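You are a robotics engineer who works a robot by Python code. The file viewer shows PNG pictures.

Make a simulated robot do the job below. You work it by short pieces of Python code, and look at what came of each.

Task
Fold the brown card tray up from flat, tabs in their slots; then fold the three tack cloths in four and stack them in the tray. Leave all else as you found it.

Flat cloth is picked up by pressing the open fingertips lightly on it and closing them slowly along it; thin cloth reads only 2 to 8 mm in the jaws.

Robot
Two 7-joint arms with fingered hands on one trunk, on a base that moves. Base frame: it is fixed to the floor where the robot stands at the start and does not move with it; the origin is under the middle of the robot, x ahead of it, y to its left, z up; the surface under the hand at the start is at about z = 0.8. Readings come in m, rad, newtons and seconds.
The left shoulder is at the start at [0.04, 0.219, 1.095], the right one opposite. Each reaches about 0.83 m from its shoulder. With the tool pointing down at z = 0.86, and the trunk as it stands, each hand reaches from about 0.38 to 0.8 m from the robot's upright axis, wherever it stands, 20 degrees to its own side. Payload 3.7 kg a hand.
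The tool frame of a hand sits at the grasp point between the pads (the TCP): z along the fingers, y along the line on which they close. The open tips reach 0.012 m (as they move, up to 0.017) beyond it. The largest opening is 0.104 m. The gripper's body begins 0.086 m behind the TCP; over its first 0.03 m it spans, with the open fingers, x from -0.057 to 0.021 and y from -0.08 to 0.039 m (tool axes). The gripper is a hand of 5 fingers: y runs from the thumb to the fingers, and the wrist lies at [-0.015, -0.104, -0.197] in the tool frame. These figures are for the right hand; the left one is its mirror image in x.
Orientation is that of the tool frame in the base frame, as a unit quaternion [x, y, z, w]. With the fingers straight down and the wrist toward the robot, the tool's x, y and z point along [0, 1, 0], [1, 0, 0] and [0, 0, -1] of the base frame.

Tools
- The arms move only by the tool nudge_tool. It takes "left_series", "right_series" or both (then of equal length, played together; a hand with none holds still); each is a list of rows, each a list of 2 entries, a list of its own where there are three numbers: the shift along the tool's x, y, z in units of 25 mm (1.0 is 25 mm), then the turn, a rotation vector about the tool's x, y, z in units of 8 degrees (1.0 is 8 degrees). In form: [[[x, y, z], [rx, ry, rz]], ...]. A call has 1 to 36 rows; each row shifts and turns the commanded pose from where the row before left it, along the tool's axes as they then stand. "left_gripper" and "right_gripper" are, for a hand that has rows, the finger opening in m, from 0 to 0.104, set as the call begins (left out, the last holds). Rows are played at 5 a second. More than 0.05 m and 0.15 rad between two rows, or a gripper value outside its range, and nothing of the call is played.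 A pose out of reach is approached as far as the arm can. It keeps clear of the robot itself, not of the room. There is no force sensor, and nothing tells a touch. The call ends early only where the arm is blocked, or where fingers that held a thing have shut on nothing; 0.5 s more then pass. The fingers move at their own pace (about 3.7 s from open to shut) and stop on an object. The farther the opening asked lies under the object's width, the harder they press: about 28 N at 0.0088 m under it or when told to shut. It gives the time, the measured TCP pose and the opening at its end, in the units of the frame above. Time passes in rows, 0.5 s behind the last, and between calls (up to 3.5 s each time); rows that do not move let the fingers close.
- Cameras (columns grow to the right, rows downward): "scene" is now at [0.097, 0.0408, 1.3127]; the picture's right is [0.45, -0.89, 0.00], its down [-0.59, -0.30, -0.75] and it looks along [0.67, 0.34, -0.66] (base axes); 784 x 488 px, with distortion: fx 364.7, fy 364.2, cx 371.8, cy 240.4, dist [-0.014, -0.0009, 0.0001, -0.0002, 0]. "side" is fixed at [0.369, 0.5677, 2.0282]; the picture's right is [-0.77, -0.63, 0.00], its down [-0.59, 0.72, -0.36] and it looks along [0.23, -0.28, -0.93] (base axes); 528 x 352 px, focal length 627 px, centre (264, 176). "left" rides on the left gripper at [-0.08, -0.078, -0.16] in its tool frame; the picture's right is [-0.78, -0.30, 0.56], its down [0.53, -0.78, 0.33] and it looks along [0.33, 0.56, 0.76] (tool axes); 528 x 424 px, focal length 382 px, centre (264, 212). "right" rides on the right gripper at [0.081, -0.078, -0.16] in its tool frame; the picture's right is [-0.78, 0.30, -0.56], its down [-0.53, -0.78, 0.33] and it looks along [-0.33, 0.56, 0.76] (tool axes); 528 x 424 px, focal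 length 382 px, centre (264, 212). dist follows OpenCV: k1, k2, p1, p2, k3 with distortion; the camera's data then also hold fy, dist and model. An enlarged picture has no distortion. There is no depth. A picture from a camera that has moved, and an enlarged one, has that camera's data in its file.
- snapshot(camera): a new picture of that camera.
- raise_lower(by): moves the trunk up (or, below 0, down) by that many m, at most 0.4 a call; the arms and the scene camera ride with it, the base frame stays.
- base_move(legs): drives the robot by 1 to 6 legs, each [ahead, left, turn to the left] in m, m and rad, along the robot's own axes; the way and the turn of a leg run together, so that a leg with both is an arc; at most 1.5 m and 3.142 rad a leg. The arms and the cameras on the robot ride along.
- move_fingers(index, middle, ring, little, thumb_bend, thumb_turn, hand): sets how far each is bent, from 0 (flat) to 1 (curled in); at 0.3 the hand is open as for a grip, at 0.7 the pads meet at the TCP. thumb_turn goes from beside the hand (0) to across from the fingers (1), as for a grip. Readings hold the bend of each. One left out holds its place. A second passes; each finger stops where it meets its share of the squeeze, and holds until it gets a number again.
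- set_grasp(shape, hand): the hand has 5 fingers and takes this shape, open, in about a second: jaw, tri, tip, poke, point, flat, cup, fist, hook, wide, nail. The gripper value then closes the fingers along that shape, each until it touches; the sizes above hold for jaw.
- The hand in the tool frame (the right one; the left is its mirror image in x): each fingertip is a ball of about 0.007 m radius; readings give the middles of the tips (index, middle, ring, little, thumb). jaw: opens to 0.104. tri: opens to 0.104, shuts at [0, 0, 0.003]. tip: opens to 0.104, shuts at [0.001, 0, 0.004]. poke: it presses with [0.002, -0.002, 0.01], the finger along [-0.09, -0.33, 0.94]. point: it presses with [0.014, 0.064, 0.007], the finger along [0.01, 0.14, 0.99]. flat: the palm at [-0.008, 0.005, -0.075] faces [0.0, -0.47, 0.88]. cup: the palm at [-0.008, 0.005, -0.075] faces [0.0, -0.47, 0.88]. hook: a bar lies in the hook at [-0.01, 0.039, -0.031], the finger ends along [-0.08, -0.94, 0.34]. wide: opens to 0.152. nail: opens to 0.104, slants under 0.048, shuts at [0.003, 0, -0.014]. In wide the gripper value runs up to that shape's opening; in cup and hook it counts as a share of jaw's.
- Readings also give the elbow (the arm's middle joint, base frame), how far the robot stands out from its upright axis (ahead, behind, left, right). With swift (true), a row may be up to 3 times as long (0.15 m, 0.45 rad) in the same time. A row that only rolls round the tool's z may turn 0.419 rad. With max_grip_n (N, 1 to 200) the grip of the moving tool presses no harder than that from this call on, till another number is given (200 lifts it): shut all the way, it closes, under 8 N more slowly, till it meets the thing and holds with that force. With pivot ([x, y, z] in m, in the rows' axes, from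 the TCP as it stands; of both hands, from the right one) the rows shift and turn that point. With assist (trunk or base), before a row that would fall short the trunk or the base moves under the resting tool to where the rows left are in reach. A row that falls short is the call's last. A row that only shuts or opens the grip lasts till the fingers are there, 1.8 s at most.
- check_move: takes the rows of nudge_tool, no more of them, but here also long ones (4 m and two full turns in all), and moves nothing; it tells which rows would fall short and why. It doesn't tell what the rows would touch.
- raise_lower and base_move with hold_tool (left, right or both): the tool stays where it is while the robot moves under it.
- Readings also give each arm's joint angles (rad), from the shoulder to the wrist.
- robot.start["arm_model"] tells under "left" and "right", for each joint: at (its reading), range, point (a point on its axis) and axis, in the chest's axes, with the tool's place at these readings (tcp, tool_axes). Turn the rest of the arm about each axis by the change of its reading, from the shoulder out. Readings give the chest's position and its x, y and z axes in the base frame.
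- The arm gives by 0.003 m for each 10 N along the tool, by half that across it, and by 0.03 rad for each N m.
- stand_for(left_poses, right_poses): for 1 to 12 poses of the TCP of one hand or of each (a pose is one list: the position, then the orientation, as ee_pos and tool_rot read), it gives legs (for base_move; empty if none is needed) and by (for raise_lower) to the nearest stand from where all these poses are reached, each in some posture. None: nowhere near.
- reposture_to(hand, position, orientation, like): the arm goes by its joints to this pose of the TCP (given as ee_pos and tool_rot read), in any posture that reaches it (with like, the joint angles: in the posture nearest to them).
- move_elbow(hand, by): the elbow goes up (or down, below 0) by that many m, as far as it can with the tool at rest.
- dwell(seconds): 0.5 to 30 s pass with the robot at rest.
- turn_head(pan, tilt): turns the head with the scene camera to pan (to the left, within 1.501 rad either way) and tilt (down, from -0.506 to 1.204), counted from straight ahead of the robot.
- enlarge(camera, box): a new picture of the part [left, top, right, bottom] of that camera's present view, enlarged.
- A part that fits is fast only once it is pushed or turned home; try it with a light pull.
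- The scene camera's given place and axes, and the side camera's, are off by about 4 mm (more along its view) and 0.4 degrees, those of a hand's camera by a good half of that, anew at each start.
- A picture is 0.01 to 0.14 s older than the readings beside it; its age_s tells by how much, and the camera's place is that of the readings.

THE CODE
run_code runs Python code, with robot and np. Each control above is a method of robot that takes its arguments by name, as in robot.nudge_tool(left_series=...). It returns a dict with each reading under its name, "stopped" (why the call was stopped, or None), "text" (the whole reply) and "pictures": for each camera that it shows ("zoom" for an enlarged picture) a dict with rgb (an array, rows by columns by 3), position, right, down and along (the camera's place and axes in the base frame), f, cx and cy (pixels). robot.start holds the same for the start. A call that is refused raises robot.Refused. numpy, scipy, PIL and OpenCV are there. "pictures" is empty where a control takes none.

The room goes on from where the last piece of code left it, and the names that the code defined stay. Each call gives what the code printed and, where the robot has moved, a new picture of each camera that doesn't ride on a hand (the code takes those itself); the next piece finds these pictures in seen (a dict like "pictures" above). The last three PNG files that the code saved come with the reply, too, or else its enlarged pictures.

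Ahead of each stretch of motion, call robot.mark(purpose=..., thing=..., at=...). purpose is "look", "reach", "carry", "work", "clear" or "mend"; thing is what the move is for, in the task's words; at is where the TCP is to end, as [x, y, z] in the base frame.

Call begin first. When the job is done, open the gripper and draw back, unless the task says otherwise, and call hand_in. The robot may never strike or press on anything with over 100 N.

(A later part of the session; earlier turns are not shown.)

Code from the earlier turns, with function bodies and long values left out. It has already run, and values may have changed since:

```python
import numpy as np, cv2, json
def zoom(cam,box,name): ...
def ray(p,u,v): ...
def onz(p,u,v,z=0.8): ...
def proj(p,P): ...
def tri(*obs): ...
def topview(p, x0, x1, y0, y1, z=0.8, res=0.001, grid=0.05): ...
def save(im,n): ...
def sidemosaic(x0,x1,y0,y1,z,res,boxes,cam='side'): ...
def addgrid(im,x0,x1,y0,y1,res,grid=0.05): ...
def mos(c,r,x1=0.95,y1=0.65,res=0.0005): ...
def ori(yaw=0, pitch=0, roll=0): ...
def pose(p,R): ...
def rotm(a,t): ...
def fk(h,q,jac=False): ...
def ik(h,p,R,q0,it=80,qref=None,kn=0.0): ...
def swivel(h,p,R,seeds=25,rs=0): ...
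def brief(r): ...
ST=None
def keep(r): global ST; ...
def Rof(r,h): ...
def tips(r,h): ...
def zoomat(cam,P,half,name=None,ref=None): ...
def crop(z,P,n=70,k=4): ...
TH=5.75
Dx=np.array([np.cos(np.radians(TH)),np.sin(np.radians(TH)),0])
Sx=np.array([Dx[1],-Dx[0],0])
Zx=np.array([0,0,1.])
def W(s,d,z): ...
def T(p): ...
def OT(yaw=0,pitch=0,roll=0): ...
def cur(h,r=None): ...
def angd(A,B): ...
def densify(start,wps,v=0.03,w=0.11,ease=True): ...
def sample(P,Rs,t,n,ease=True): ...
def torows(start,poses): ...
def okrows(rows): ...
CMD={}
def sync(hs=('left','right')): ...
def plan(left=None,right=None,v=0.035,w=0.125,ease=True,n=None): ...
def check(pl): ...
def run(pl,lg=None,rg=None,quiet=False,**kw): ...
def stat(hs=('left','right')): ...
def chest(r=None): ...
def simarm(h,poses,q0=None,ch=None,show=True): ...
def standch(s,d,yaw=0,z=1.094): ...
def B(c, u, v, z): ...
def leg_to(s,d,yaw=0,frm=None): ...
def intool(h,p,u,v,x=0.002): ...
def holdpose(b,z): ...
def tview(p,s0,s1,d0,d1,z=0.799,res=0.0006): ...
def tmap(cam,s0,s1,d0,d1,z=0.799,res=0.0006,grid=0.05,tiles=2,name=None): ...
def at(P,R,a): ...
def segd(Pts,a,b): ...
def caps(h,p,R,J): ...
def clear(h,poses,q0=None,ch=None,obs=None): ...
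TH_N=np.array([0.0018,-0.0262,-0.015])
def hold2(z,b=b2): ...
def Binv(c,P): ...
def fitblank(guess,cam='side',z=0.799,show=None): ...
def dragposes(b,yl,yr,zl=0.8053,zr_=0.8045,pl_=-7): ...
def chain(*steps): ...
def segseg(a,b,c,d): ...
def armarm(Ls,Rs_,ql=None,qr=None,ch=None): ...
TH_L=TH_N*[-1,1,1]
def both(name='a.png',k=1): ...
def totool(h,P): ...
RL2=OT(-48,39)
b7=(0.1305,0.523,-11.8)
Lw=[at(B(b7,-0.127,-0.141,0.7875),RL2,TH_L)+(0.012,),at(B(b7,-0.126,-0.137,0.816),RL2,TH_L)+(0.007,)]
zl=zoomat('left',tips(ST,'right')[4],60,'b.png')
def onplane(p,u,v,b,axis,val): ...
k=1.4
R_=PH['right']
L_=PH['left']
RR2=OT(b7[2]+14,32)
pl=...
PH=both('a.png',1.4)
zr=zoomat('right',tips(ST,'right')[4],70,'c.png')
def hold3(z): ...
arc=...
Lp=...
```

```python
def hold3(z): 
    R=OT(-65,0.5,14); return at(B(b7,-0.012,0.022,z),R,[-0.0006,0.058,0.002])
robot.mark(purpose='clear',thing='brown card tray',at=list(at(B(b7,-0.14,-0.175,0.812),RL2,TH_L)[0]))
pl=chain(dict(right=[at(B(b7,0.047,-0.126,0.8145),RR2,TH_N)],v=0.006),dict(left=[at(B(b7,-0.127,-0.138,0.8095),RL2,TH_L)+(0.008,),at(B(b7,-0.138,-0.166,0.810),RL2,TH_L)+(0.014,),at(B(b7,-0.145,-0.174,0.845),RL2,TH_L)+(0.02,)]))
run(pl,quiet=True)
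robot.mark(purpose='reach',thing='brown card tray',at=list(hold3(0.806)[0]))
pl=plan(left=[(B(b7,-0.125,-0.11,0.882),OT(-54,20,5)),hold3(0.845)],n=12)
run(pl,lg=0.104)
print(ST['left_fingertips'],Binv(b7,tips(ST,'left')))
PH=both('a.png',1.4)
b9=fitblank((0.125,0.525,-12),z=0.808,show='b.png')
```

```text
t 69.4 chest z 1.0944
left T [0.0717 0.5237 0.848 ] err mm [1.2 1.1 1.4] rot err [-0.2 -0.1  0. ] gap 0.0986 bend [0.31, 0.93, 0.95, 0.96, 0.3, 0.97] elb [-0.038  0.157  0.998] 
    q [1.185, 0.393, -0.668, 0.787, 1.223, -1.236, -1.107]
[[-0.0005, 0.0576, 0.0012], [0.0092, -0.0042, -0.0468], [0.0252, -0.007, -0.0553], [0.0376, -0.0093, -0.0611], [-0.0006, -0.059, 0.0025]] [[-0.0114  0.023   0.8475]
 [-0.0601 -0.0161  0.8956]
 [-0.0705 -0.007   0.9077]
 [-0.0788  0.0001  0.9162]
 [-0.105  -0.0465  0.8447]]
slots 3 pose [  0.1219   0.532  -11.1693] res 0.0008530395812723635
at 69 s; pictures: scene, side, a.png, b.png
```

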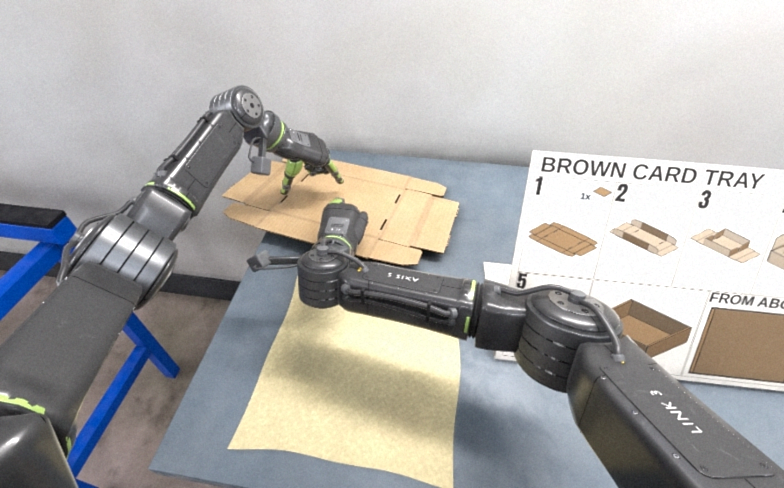

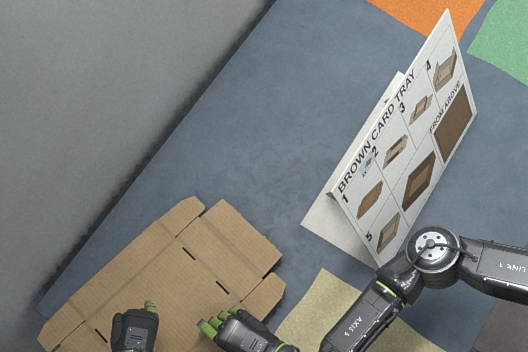

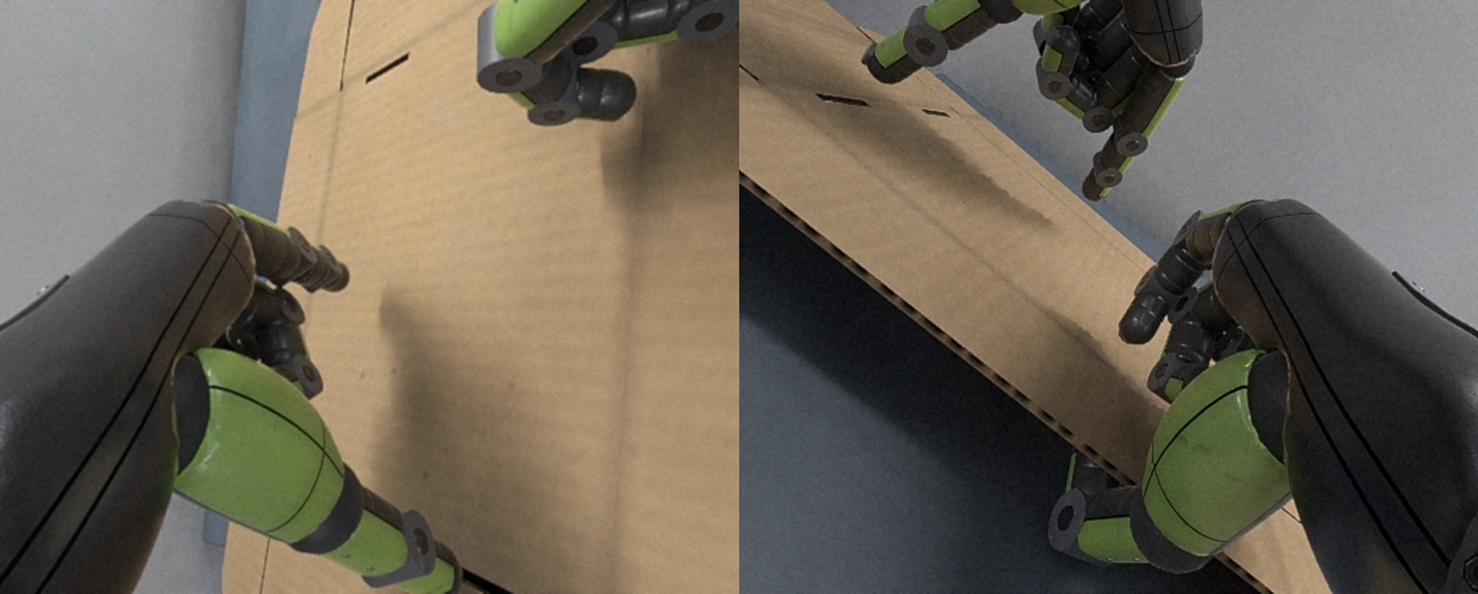

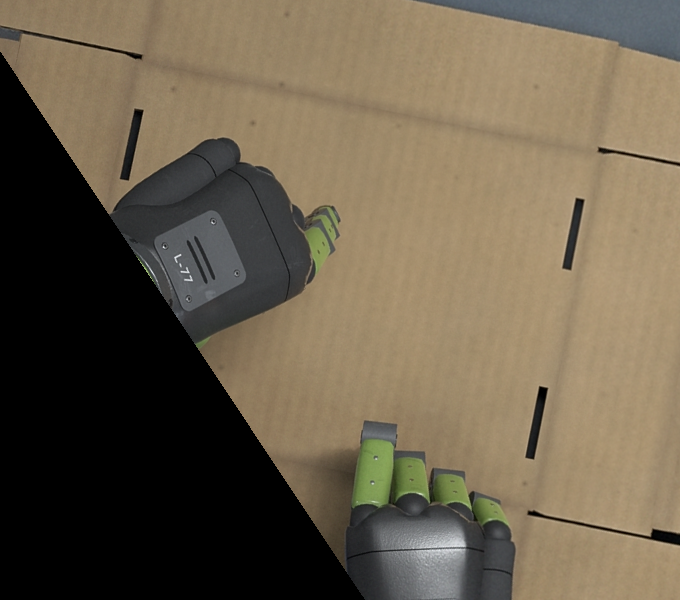

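```python
def hold3(z): 
    R=OT(-65,-1.2,14); return at(B(b7,-0.012,0.024,z),R,[-0.0005,0.0576,0.0012])
robot.mark(purpose='work',thing='brown card tray',at=list(hold3(0.8045)[0]))
run(plan(left=[hold3(0.8045)],v=0.007));stat(['right'])
print(ST['left_fingertips'][0],ST['left_fingertips'][4],Binv(b7,tips(ST,'left')[[0,4]]),ST['right_fingertips'][4],Binv(b7,tips(ST,'right')[4]))
PH=both('a.png',1.4)
b9=fitblank((0.125,0.525,-12),show='b.png')
```

```text
t 71.3 chest z 1.0944
left T [0.0733 0.5256 0.8168] err mm [1.8 1.1 9.8] rot err [-0.5 -0.6 -0. ] gap 0.0926 bend [0.31, 0.93, 0.95, 0.96, 0.34, 0.98] elb [-0.026  0.158  0.99 ] 
    q [1.162, 0.358, -0.675, 0.712, 1.203, -1.18, -1.152]
t 71.3 chest z 1.0944
right T [0.1515 0.4195 0.8164] err mm [ 0.1 -0.7  0.7] rot err [ 0.   0.2 -0.1] gap 0.0362 bend [0.67, 0.93, 0.95, 0.96, 0.45, 1.0] elb [0.458 0.158 0.963] 
    q [1.134, -0.105, -1.574, 1.274, -0.068, -1.34, 1.574]
[-0.0005, 0.0576, 0.0012] [0.0014, -0.0619, 0.0013] [[-0.0104  0.0254  0.8151]
 [-0.1069 -0.0451  0.8164]] [0.0015, -0.0275, -0.0146] [ 0.0477 -0.1275  0.8143]
slots 3 pose [  0.1229   0.5341 -10.9498] res 0.0005996344782716982
at 71 s; pictures: scene, side, a.png, b.png
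```

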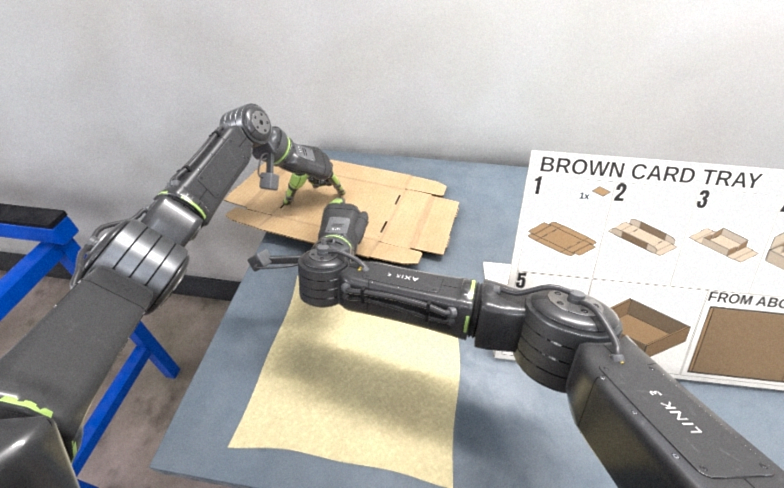

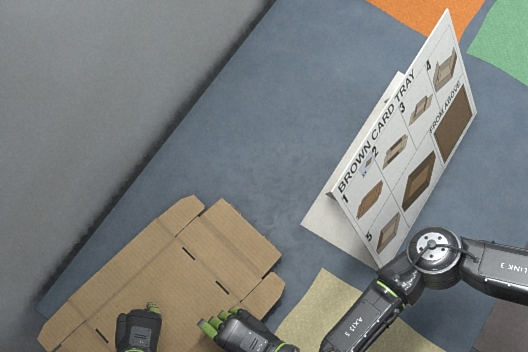

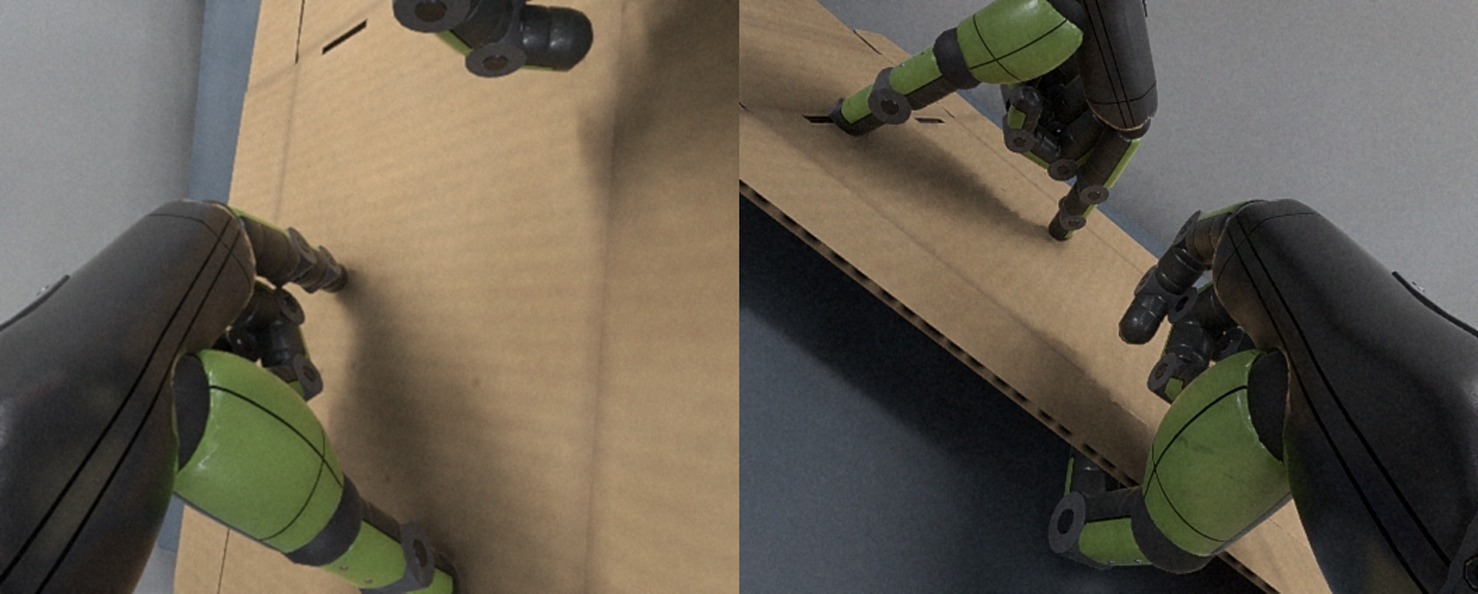

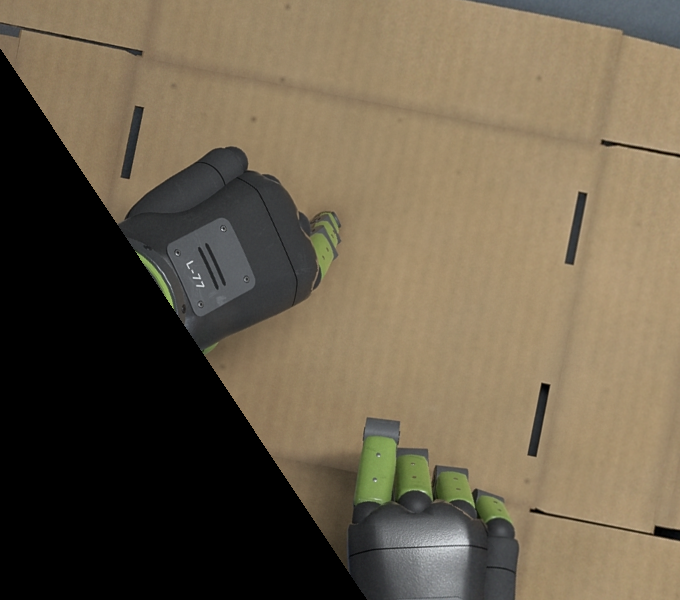

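```python
# blank model, top (inner) surface; floor frame u,v,w
HU,HV,TC=0.1183,0.0925,0.003
def rx(a): a=np.radians(a); return np.array([[1,0,0],[0,np.cos(a),-np.sin(a)],[0,np.sin(a),np.cos(a)]])
def ry(a): a=np.radians(a); return np.array([[np.cos(a),0,np.sin(a)],[0,1,0],[-np.sin(a),0,np.cos(a)]])
def rz(a): a=np.radians(a); return np.array([[np.cos(a),-np.sin(a),0],[np.sin(a),np.cos(a),0],[0,0,1]])
def blankpts(A,hw=-0.0015):
    g=lambda k:A.get(k,0.);P={};hz=np.array([0,0,hw])
    for su,nu in((-1,'L'),(1,'R')):
        for sv,nv in((-1,'N'),(1,'F')):
            m=np.array([su,sv,1.]);h1=np.array([0,HV,0])+hz;h2=np.array([HU,0,0])+hz
            wall=lambda p:h1+rx(g(nv))@(np.array(p,float)-h1)
            ear=lambda p:wall(h2+ry(-g(nv+nu))@(np.array(p,float)-h2))
            e1=lambda p:h2+ry(-g(nu+'1'))@(np.array(p,float)-h2)
            h3=np.array([HU+0.0595,0,hw]);e2=lambda p:e1(h3+ry(-g(nu+'2'))@(np.array(p,float)-h3))
            h4=np.array([HU+0.0675,0,hw]);e3=lambda p:e2(h4+ry(-g(nu+'3'))@(np.array(p,float)-h4))
            k=nv+nu
            P['c'+k]=m*[HU,HV,0];P['w'+k]=m*wall([HU,0.150,0])
            P['e0'+k]=m*ear([HU,0.1485,0]);P['e1'+k]=m*ear([0.183,0.146,0]);P['e2'+k]=m*ear([0.207,0.1315,0]);P['e3'+k]=m*ear([0.207,0.099,0]);P['e4'+k]=m*ear([0.203,0.0945,0]);P['e5'+k]=m*ear([HU,0.0945,0])
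            P['o'+k]=m*e1([HU+0.0595,0.0925,0]);P['s'+k]=m*e2([HU+0.0675,0.089,0]);P['i'+k]=m*e3([0.2405,0.0865,0])
            P['t0'+k]=m*e3([0.2435,0.064,0]);P['t1'+k]=m*e3([0.2435,0.034,0])
            for j,(a,b) in enumerate([(0.1105,0.067),(0.115,0.067),(0.115,0.031),(0.1105,0.031)]): P['sl%d'%j+k]=m*[a,b,0]
            P['sc'+k]=m*[0.1127,0.049,0]
    return P
def blankworld(x,A,hw=-0.0015):
    # x: s,d,rot,z,tilt_u,tilt_v
    R=rz(TH-90+x[2])@rx(x[4])@ry(x[5]);o=W(x[0],x[1],x[3]);return {k:o+R@p for k,p in blankpts(A,hw).items()}
EDG=[]
for nu in 'LR':
    for nv in 'NF':
        k=nv+nu;ch_=[['c','w'],['e0','e1','e2','e3','e4','e5'],['c','o','s','i'],['sl0','sl1','sl2','sl3','sl0'],['t0','t1']]
        for c in ch_: EDG+=[(a+k,b+k) for a,b in zip(c,c[1:])]
    EDG+=[(a+'N'+nu,a+'F'+nu) for a in 'cosi']
for nv in 'NF': EDG+=[(a+nv+'L',a+nv+'R') for a in 'cw']
def draw(p,P,off=(0,0,0),k=1,col=(255,0,0)):
    im=cv2.resize(p['rgb'],None,fx=k,fy=k,interpolation=cv2.INTER_CUBIC) if k!=1 else p['rgb'].copy()
    for a,b in EDG:
        X=P[a]+np.linspace(0,1,8)[:,None]*(P[b]-P[a])-np.array(off);X=X[(X-p['position'])@p['along']>0.03]
        if len(X)<2: continue
        uv=proj(p,X)*k-0.5
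        if np.abs(uv).max()<6000: cv2.polylines(im,[np.round(uv*8).astype(np.int32)],False,col,1,cv2.LINE_AA,3)
    return im
OFF={'side':0.0095*Sx-0.006*Dx+0.004*Zx,'left':np.zeros(3),'right':np.zeros(3),'scene':np.zeros(3)}
P=blankworld([0.132,0.527,-11,0.803,0,0],{'N':15})
zs=zoomat('scene',B(b7,0.05,-0.03,0.81),75);save(draw(zs,P,k=1.5),'a.png')
save(np.hstack([draw(PH[c],P,k=1.4) for c in ('left','right')]),'b.png')
```

```text
at 71 s; pictures: a.png, b.png
```

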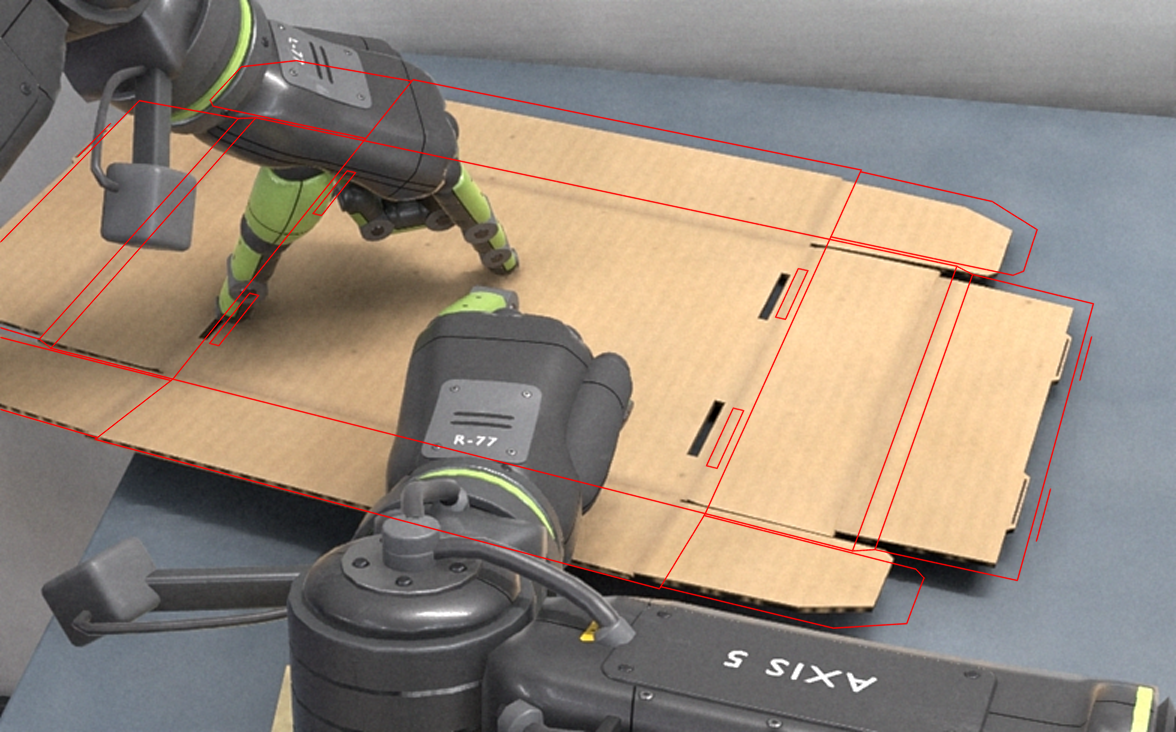

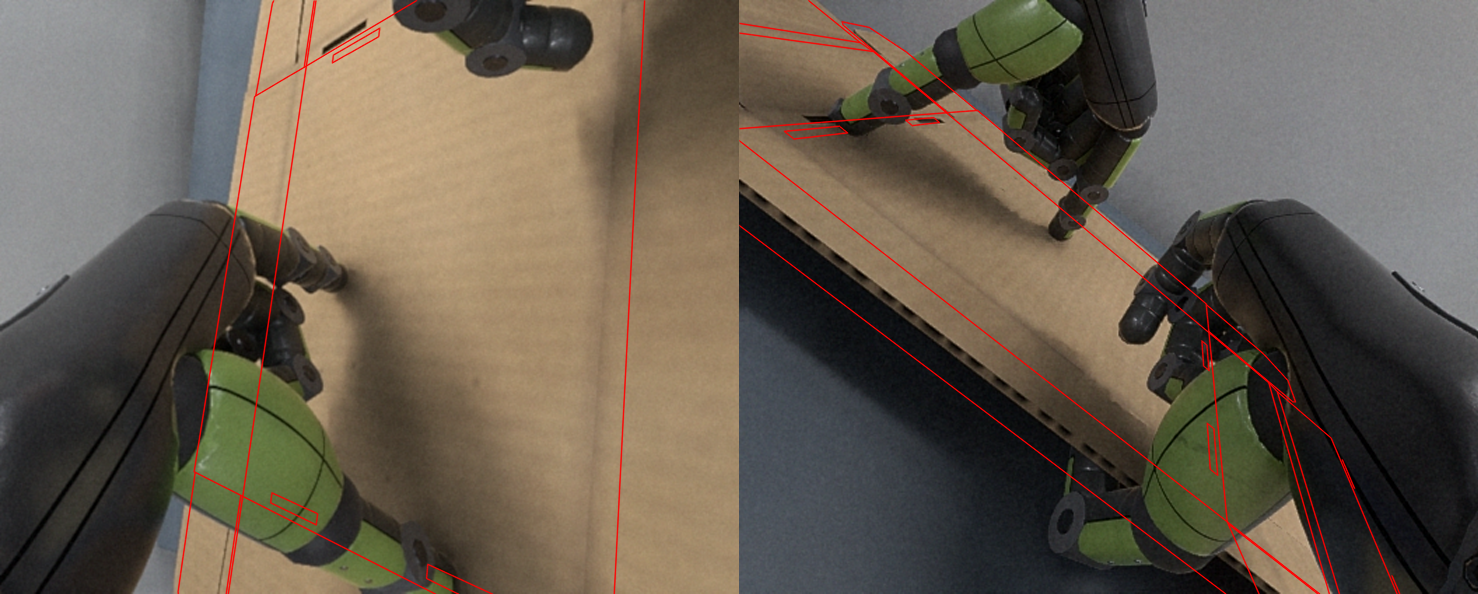

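```python
run(plan(left=[hold3(0.7985)],v=0.003));stat(['right'])
print(ST['left_fingertips'][0],ST['left_fingertips'][4],Binv(b7,tips(ST,'left')[[0,4]]),ST['right_fingertips'][4],Binv(b7,tips(ST,'right')[4]))
PH=both('b.png',1.4)
zs=zoomat('scene',B(b7,0.05,-0.03,0.81),75);save(draw(zs,P,k=1.5),'a.png')
```

```text
t 72.7 chest z 1.0946
left T [0.0743 0.5268 0.8155] err mm [ 2.7  2.3 14.5] rot err [-0.6 -1.  -0.2] gap 0.0899 bend [0.32, 0.93, 0.95, 0.96, 0.35, 0.98] elb [-0.025  0.159  0.989] 
    q [1.162, 0.353, -0.67, 0.7, 1.206, -1.171, -1.166]
t 72.7 chest z 1.0946
right T [0.1529 0.4191 0.8163] err mm [ 1.5 -1.2  0.6] rot err [-0.2  0.3  0. ] gap 0.0359 bend [0.67, 0.93, 0.95, 0.96, 0.47, 1.0] elb [0.459 0.158 0.963] 
    q [1.136, -0.101, -1.574, 1.276, -0.065, -1.337, 1.569]
[-0.0005, 0.0576, 0.0012] [-0.0002, -0.0624, 0.0009] [[-0.0097  0.0267  0.8141]
 [-0.1057 -0.0453  0.8147]] [0.0033, -0.0259, -0.0152] [ 0.0472 -0.1271  0.8156]
at 74 s; pictures: scene, side, b.png, a.png
```

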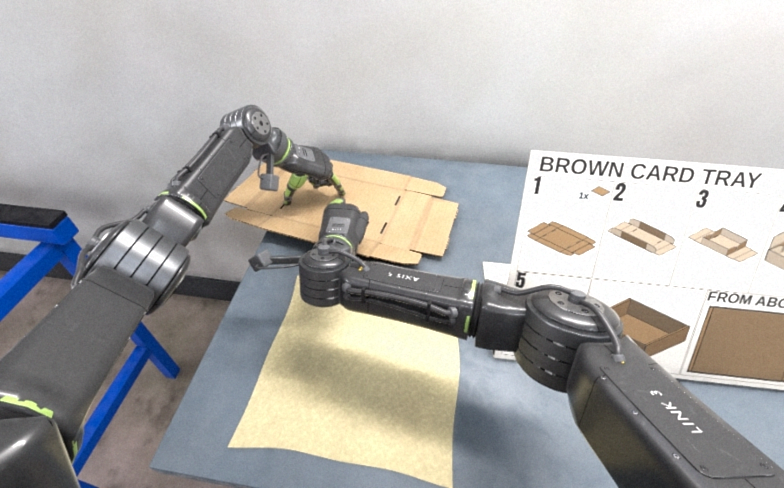

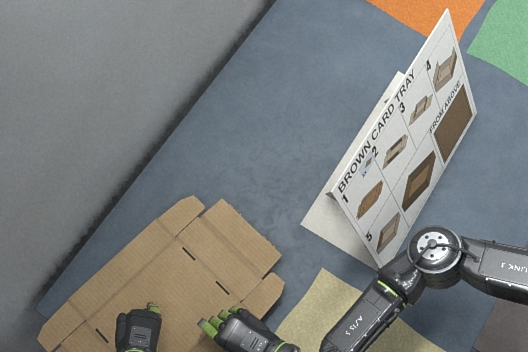

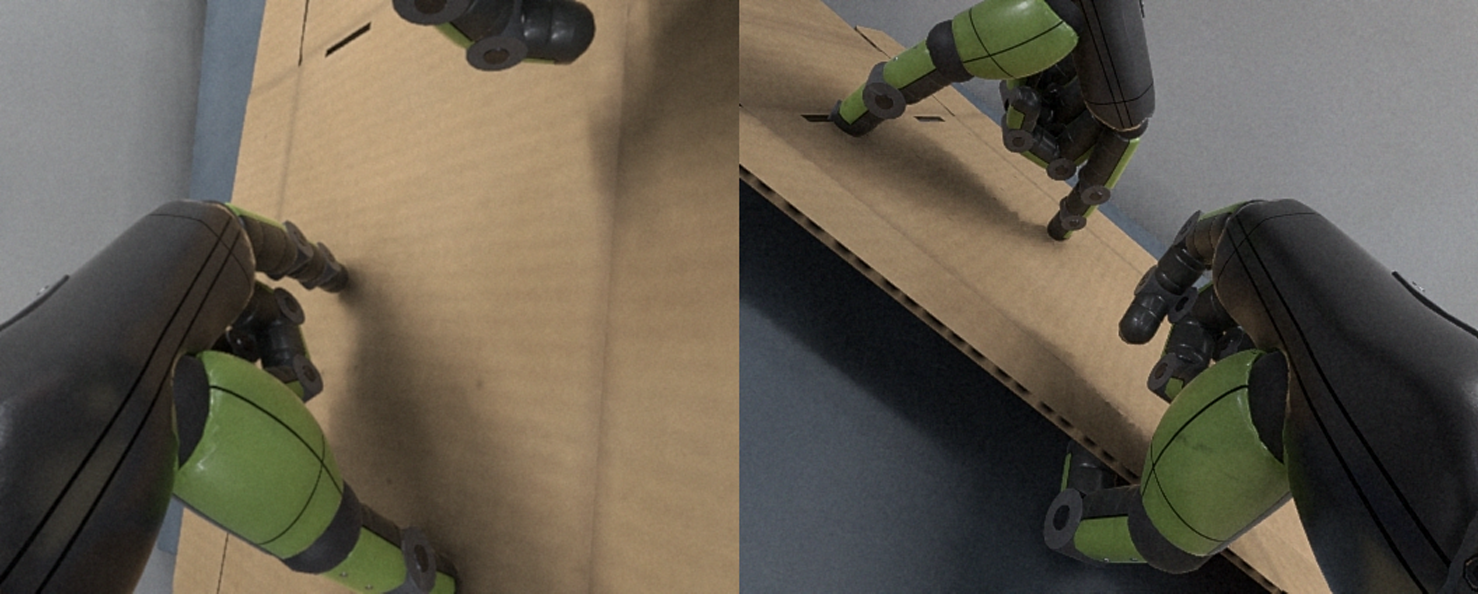

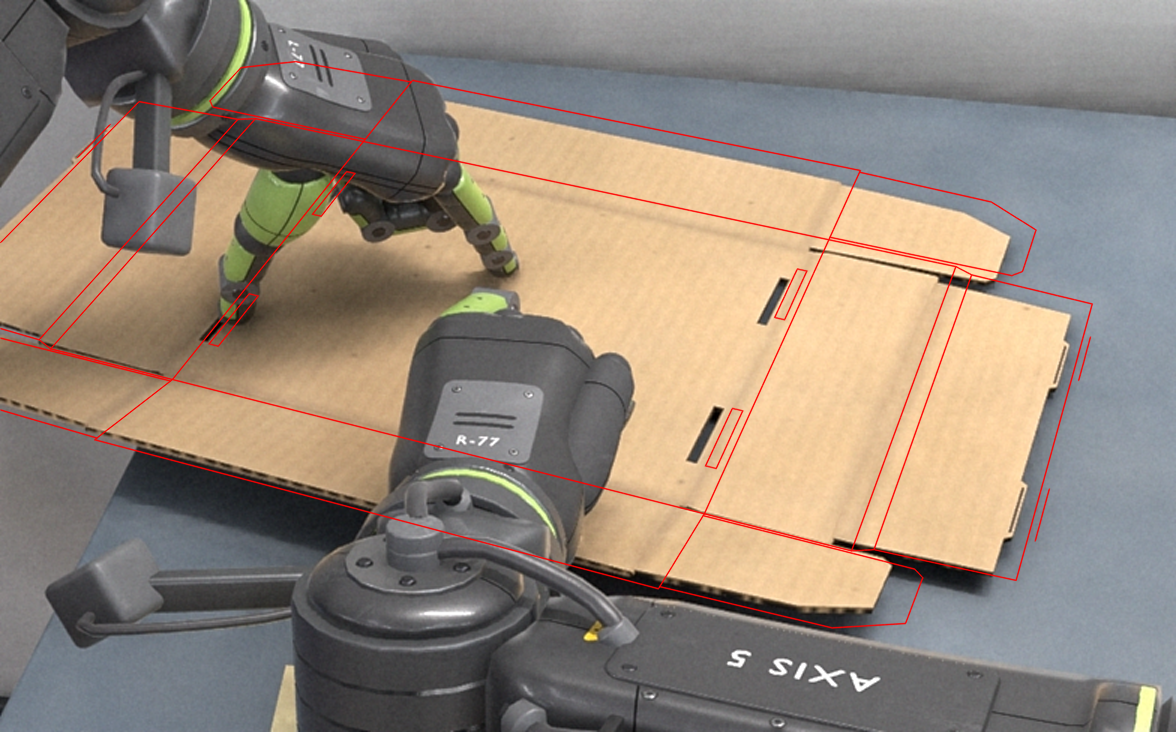

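```python
def hold3(z,pt=-3.0): 
    R=OT(-65,pt,14); return at(B(b7,-0.012,0.024,z),R,[-0.0005,0.0576,0.0012])
b8=(0.1315,0.526,-11.2)
def nfold(a,r=0.041,u=0.047,b=None):
    a=np.radians(a);return at(B(b or b8,u,-0.0925-r*np.cos(a)-0.0095*np.sin(a),0.8025+r*np.sin(a)-0.0095*np.cos(a)),OT(b7[2]+13,32-10*(np.degrees(a)-30)/80),TH_N)
print(Binv(b8,tips(ST,'right')[4]))
pl=chain(dict(left=[hold3(0.8015)],v=0.003,w=0.02),dict(right=[nfold(45,0.039),nfold(60),nfold(75)],v=0.007))
robot.mark(purpose='work',thing='brown card tray',at=list(nfold(75)[0]))
run(pl)
print(ST['left_fingertips'][0],ST['left_fingertips'][4],Binv(b7,tips(ST,'left')[[0,4]]),ST['right_fingertips'][4],Binv(b8,tips(ST,'right')[4]))
PH=both('b.png',1.4)
b9=fitblank((0.125,0.525,-12))
zs=zoomat('scene',B(b7,0.05,-0.03,0.81),75);save(draw(zs,blankworld([0.132,0.527,-11,0.803,0,0],{'N':75}),k=1.5),'a.png')
```

```text
[ 0.0455 -0.1307  0.8156]
t 76.0 chest z 1.0943
left T [0.0741 0.5294 0.8186] err mm [ 2.3  5.3 12.9] rot err [-0.7 -1.3 -0.1] gap 0.0876 bend [0.32, 0.93, 0.95, 0.96, 0.38, 0.98] elb [-0.023  0.161  0.993] 
    q [1.178, 0.347, -0.688, 0.7, 1.182, -1.178, -1.138]
right T [0.1572 0.4343 0.8358] err mm [ 0.2 -2.6 -2. ] rot err [-0.  -0.2  0.4] gap 0.0366 bend [0.67, 0.93, 0.95, 0.96, 0.46, 1.0] elb [0.457 0.164 0.978] 
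    q [1.183, -0.106, -1.489, 1.241, 0.068, -1.325, 1.459]
[0.0012, 0.0573, 0.0022] [0.0013, -0.0603, 0.0015] [[-0.0122  0.031   0.8152]
 [-0.1054 -0.0406  0.8191]] [0.0043, -0.0267, -0.0149] [ 0.0456 -0.1157  0.8372]
slots 3 pose [ 0.1237  0.5397 -9.596 ] res 0.0006404758992949906
at 78 s; pictures: scene, side, b.png, a.png
```

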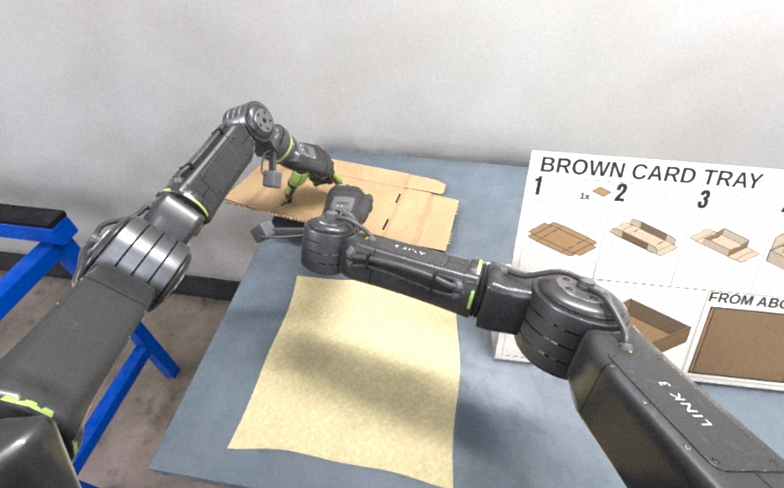

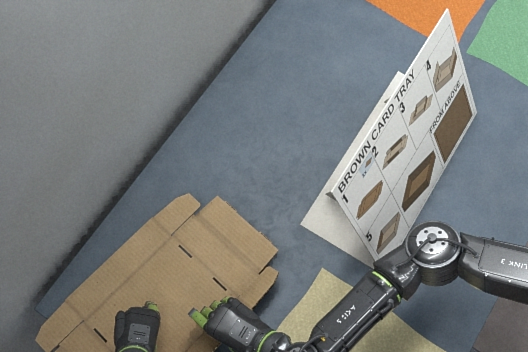

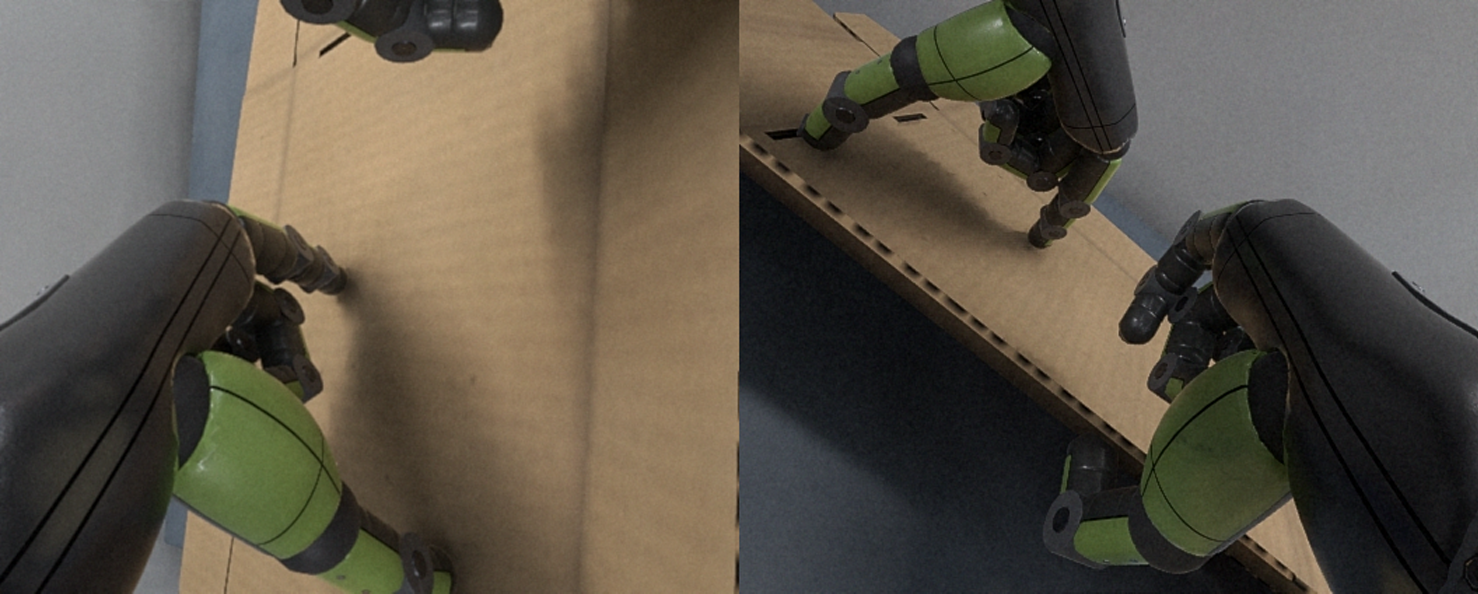

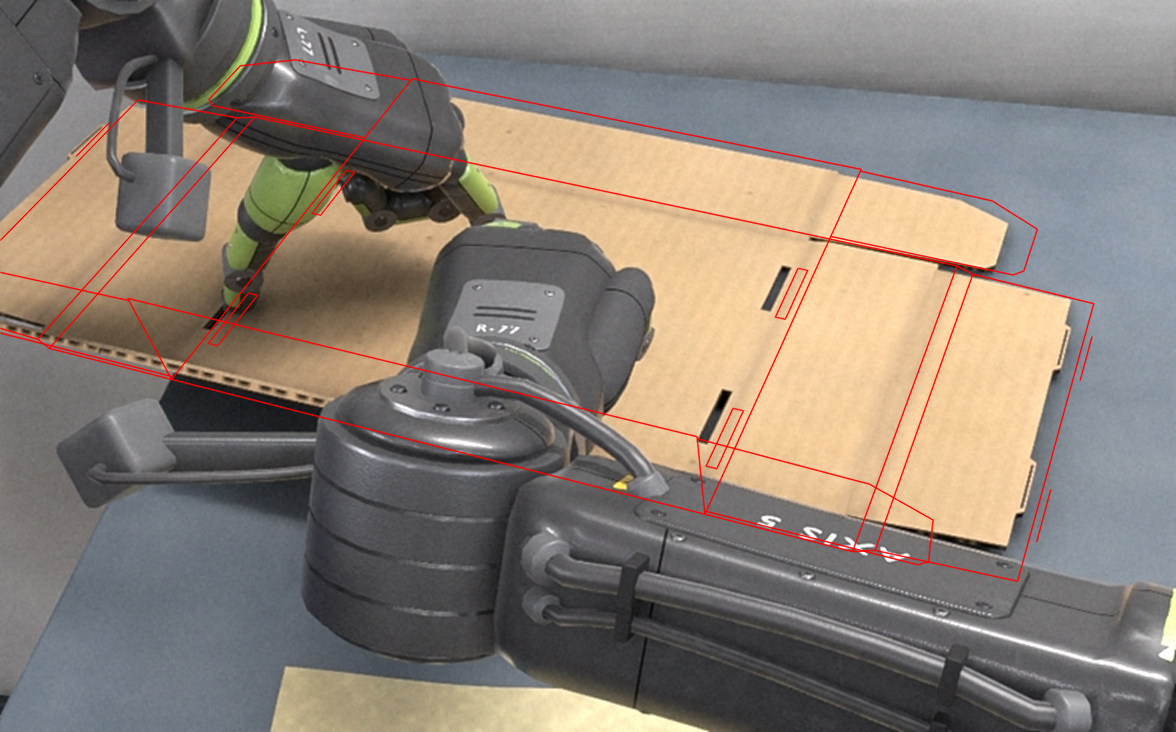

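```python
Rf=OT(b7[2]+13,24)
tg=at(B(b8,0.045,-0.089,0.8375),Rf,TH_N)
robot.mark(purpose='work',thing='brown card tray',at=list(tg[0]))
run(plan(right=[at(B(b8,0.046,-0.102,0.838),OT(b7[2]+13,25),TH_N),tg],v=0.006));stat(['left'])
print(ST['left_fingertips'][0],ST['left_fingertips'][4],Binv(b7,tips(ST,'left')[[0,4]]),ST['right_fingertips'][4],Binv(b8,tips(ST,'right')[4]))
PH=both('b.png',1.4)
b9=fitblank((0.125,0.535,-10))
zs=zoomat('scene',B(b7,0.05,-0.03,0.81),75);save(draw(zs,blankworld([b9[0]+0.0095,b9[1]-0.006,b9[2],0.803,0,0],{'N':90}),k=1.5),'a.png')
```

```text
t 79.3 chest z 1.0941
right T [0.1586 0.4567 0.8339] err mm [-1.  -3.3 -0.6] rot err [-0.  -0.1  0.2] gap 0.037 bend [0.67, 0.93, 0.95, 0.96, 0.44, 1.0] elb [0.449 0.167 0.988] 
    q [1.215, -0.134, -1.473, 1.119, 0.145, -1.243, 1.417]
t 79.3 chest z 1.0941
left T [0.0732 0.5296 0.8157] err mm [ 1.4  5.4 10. ] rot err [-1.3 -1.7  0.3] gap 0.088 bend [0.32, 0.93, 0.95, 0.96, 0.38, 0.98] elb [-0.024  0.16   0.991] 
    q [1.168, 0.351, -0.682, 0.703, 1.187, -1.168, -1.14]
[-0.0001, 0.0556, 0.0037] [-0.0012, -0.0572, 0.0014] [[-0.0141  0.0296  0.8112]
 [-0.1021 -0.041   0.8149]] [0.0022, -0.0281, -0.0143] [ 0.0447 -0.0939  0.8355]
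slots 3 pose [ 0.1235  0.5475 -7.0565] res 0.0003023239804760894
at 81 s; pictures: scene, side, b.png, a.png
```

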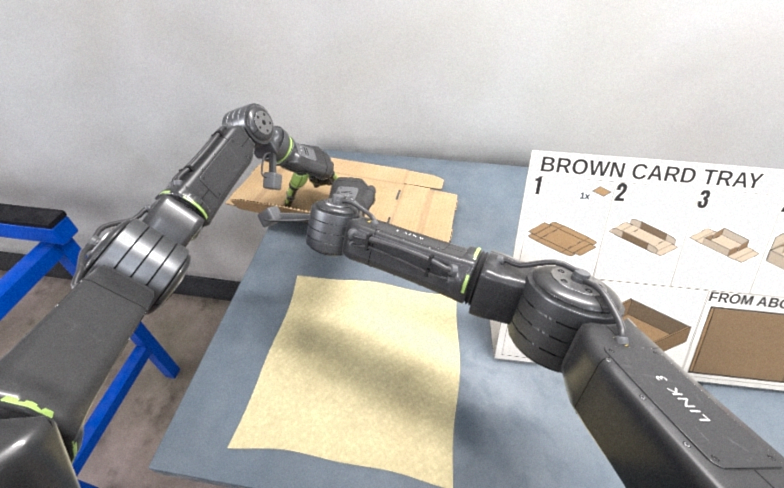

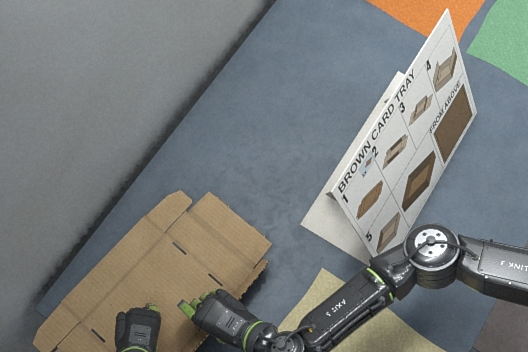

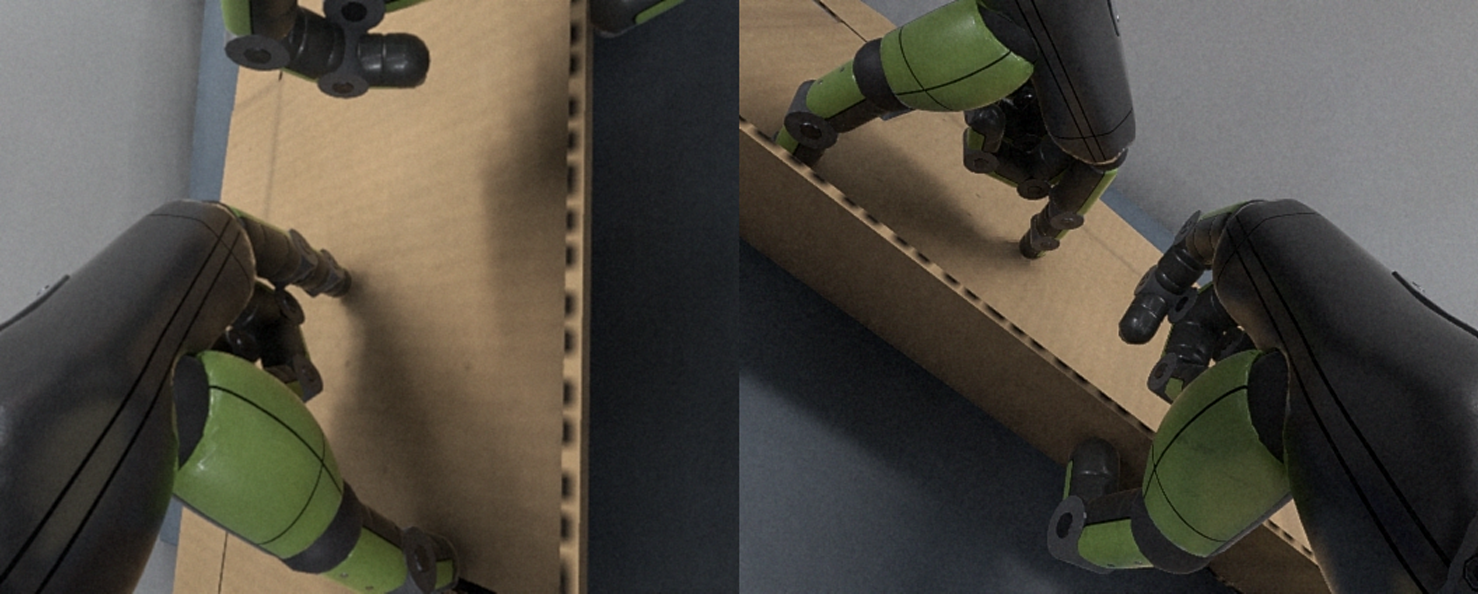

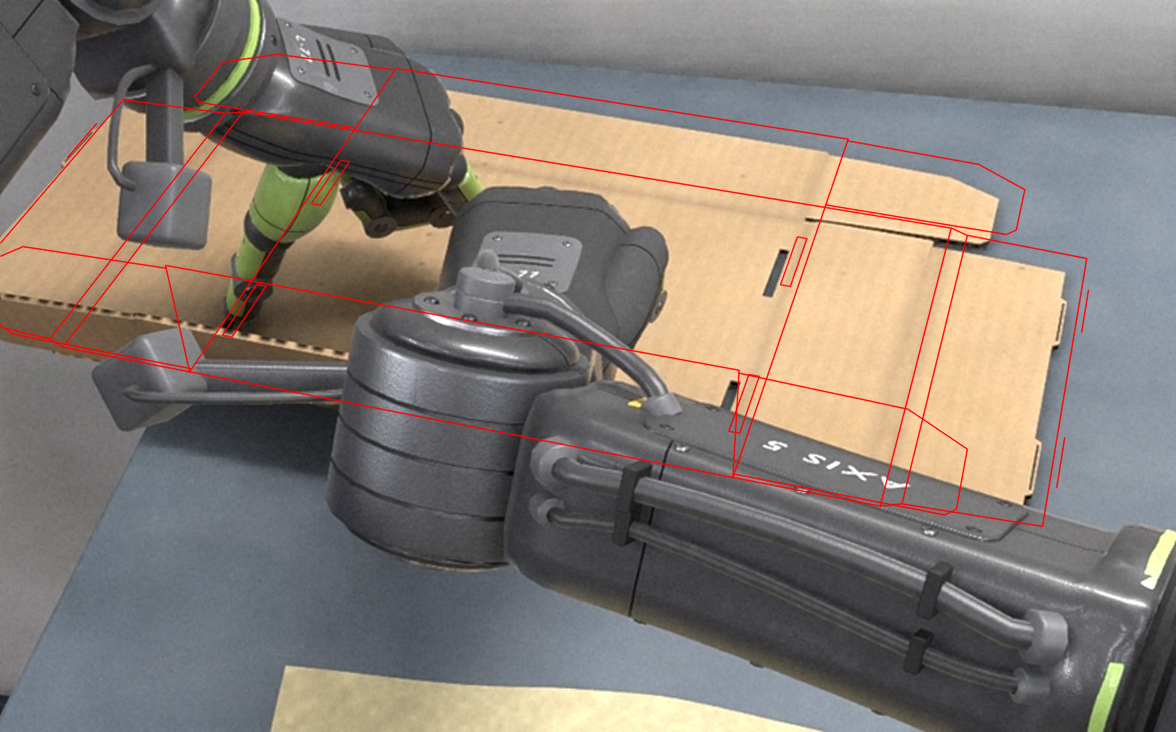

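```python
def wallangle(b,p,pts,side='N',zc=0.8025,R=0.0575,off=(0,0,0)):
    # pixels on the wall's top edge (mid thickness) -> angle, by intersecting with the cylinder about the crease
    sv=-1 if side=='N' else 1;out=[]
    for u,v in pts:
        o,d=ray(p,u,v);o=o+np.array(off);a=Binv(b,o);c=Binv(b,o+d)-a
        a2=np.array([sv*a[1]-HV,a[2]-zc]);c2=np.array([sv*c[1],c[2]]);A_=c2@c2;B_=a2@c2;C_=a2@a2-R*R;D_=B_*B_-A_*C_
        if D_<0: out.append(None);continue
        out.append([round(float(np.degrees(np.arctan2(*(a2+t*c2)[::-1]))),1) for t in ((-B_-np.sqrt(D_))/A_,(-B_+np.sqrt(D_))/A_)])
    return out
def armb(b): return (b[0]+0.0095,b[1]-0.006,b[2])
bb=armb(b9)
print(wallangle(bb,PH['left'],[(575/1.4,100/1.4),(571/1.4,500/1.4)]),wallangle(bb,PH['right'],[((800-739)/1.4,165/1.4),((1100-739)/1.4,391/1.4)]))
print(Binv(bb,tips(ST,'right')[4]))
tg=at(B(bb,0.036,-0.135,0.843),OT(5,22),TH_N)
run(plan(right=[at(B(bb,0.04,-0.128,0.834),OT(3,23),TH_N),tg],v=0.008));stat(['left'])
PH=both('b.png',1.4)
b9=fitblank(b9)
```

```text
[[69.4, -123.1], [69.5, -123.3]] [[73.9, -179.3], [73.7, -179.0]]
[ 0.0383 -0.1124  0.8355]
t 84.6 chest z 1.0944
right T [0.1506 0.4322 0.8393] err mm [-0.7 -0.8  0.4] rot err [0.1 0.2 0.1] gap 0.0356 bend [0.67, 0.93, 0.95, 0.96, 0.48, 1.0] elb [0.461 0.172 1.   ] 
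    q [1.26, -0.094, -1.524, 1.239, 0.241, -1.271, 1.424]
t 84.6 chest z 1.0944
left T [0.0747 0.5284 0.8153] err mm [2.9 4.2 9.6] rot err [-1.4 -1.4  0.4] gap 0.0913 bend [0.34, 0.93, 0.95, 0.96, 0.34, 0.97] elb [-0.025  0.159  0.99 ] 
    q [1.164, 0.353, -0.684, 0.717, 1.185, -1.173, -1.127]
slots 3 pose [ 0.1228  0.5462 -7.2967] res 0.00015867512168027398
at 86 s; pictures: scene, side, b.png
```

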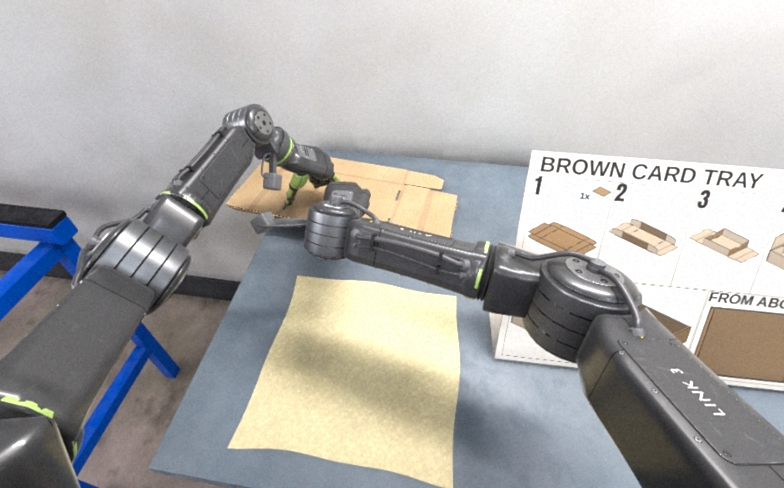

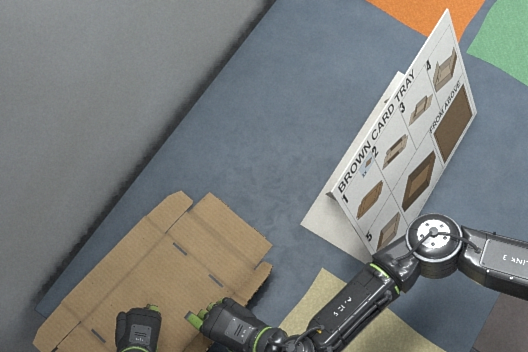

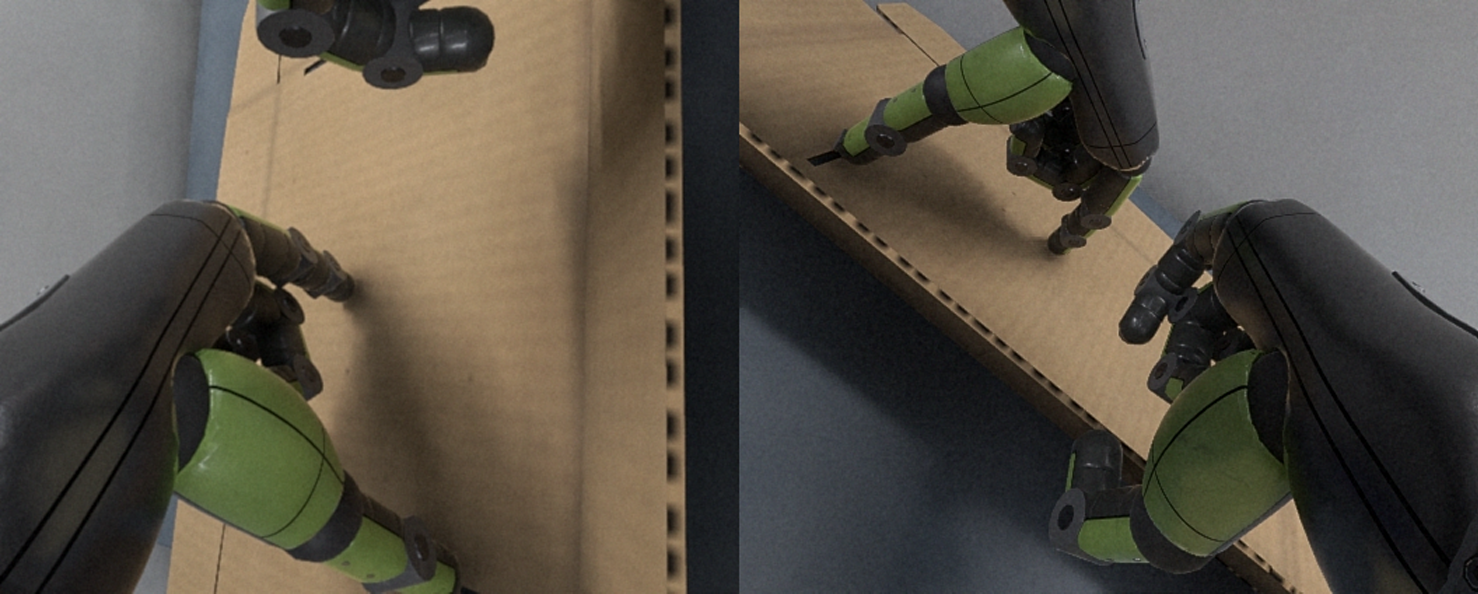

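```python
bb=armb(b9)
print(wallangle(bb,PH['left'],[(673/1.4,100/1.4),(675/1.4,500/1.4)]),wallangle(bb,PH['right'],[((800-739)/1.4,177/1.4),((1100-739)/1.4,431/1.4)]))
print(Binv(bb,tips(ST,'right')[4]),ST['right_fingertips'][4])
P=blankworld([*bb,0.804,0,0],{'N':55})
save(np.hstack([draw(PH[c],P,k=1.4) for c in ('left','right')]),'a.png')
zr=zoomat('right',tips(ST,'right')[4],70,'c.png')
```

```text
[[52.1, -86.8], [53.1, -88.9]] [[54.3, -151.6], [52.2, -148.1]]
[ 0.0361 -0.1334  0.844 ] [0.002, -0.025, -0.0151]
at 88 s; pictures: a.png, c.png
```

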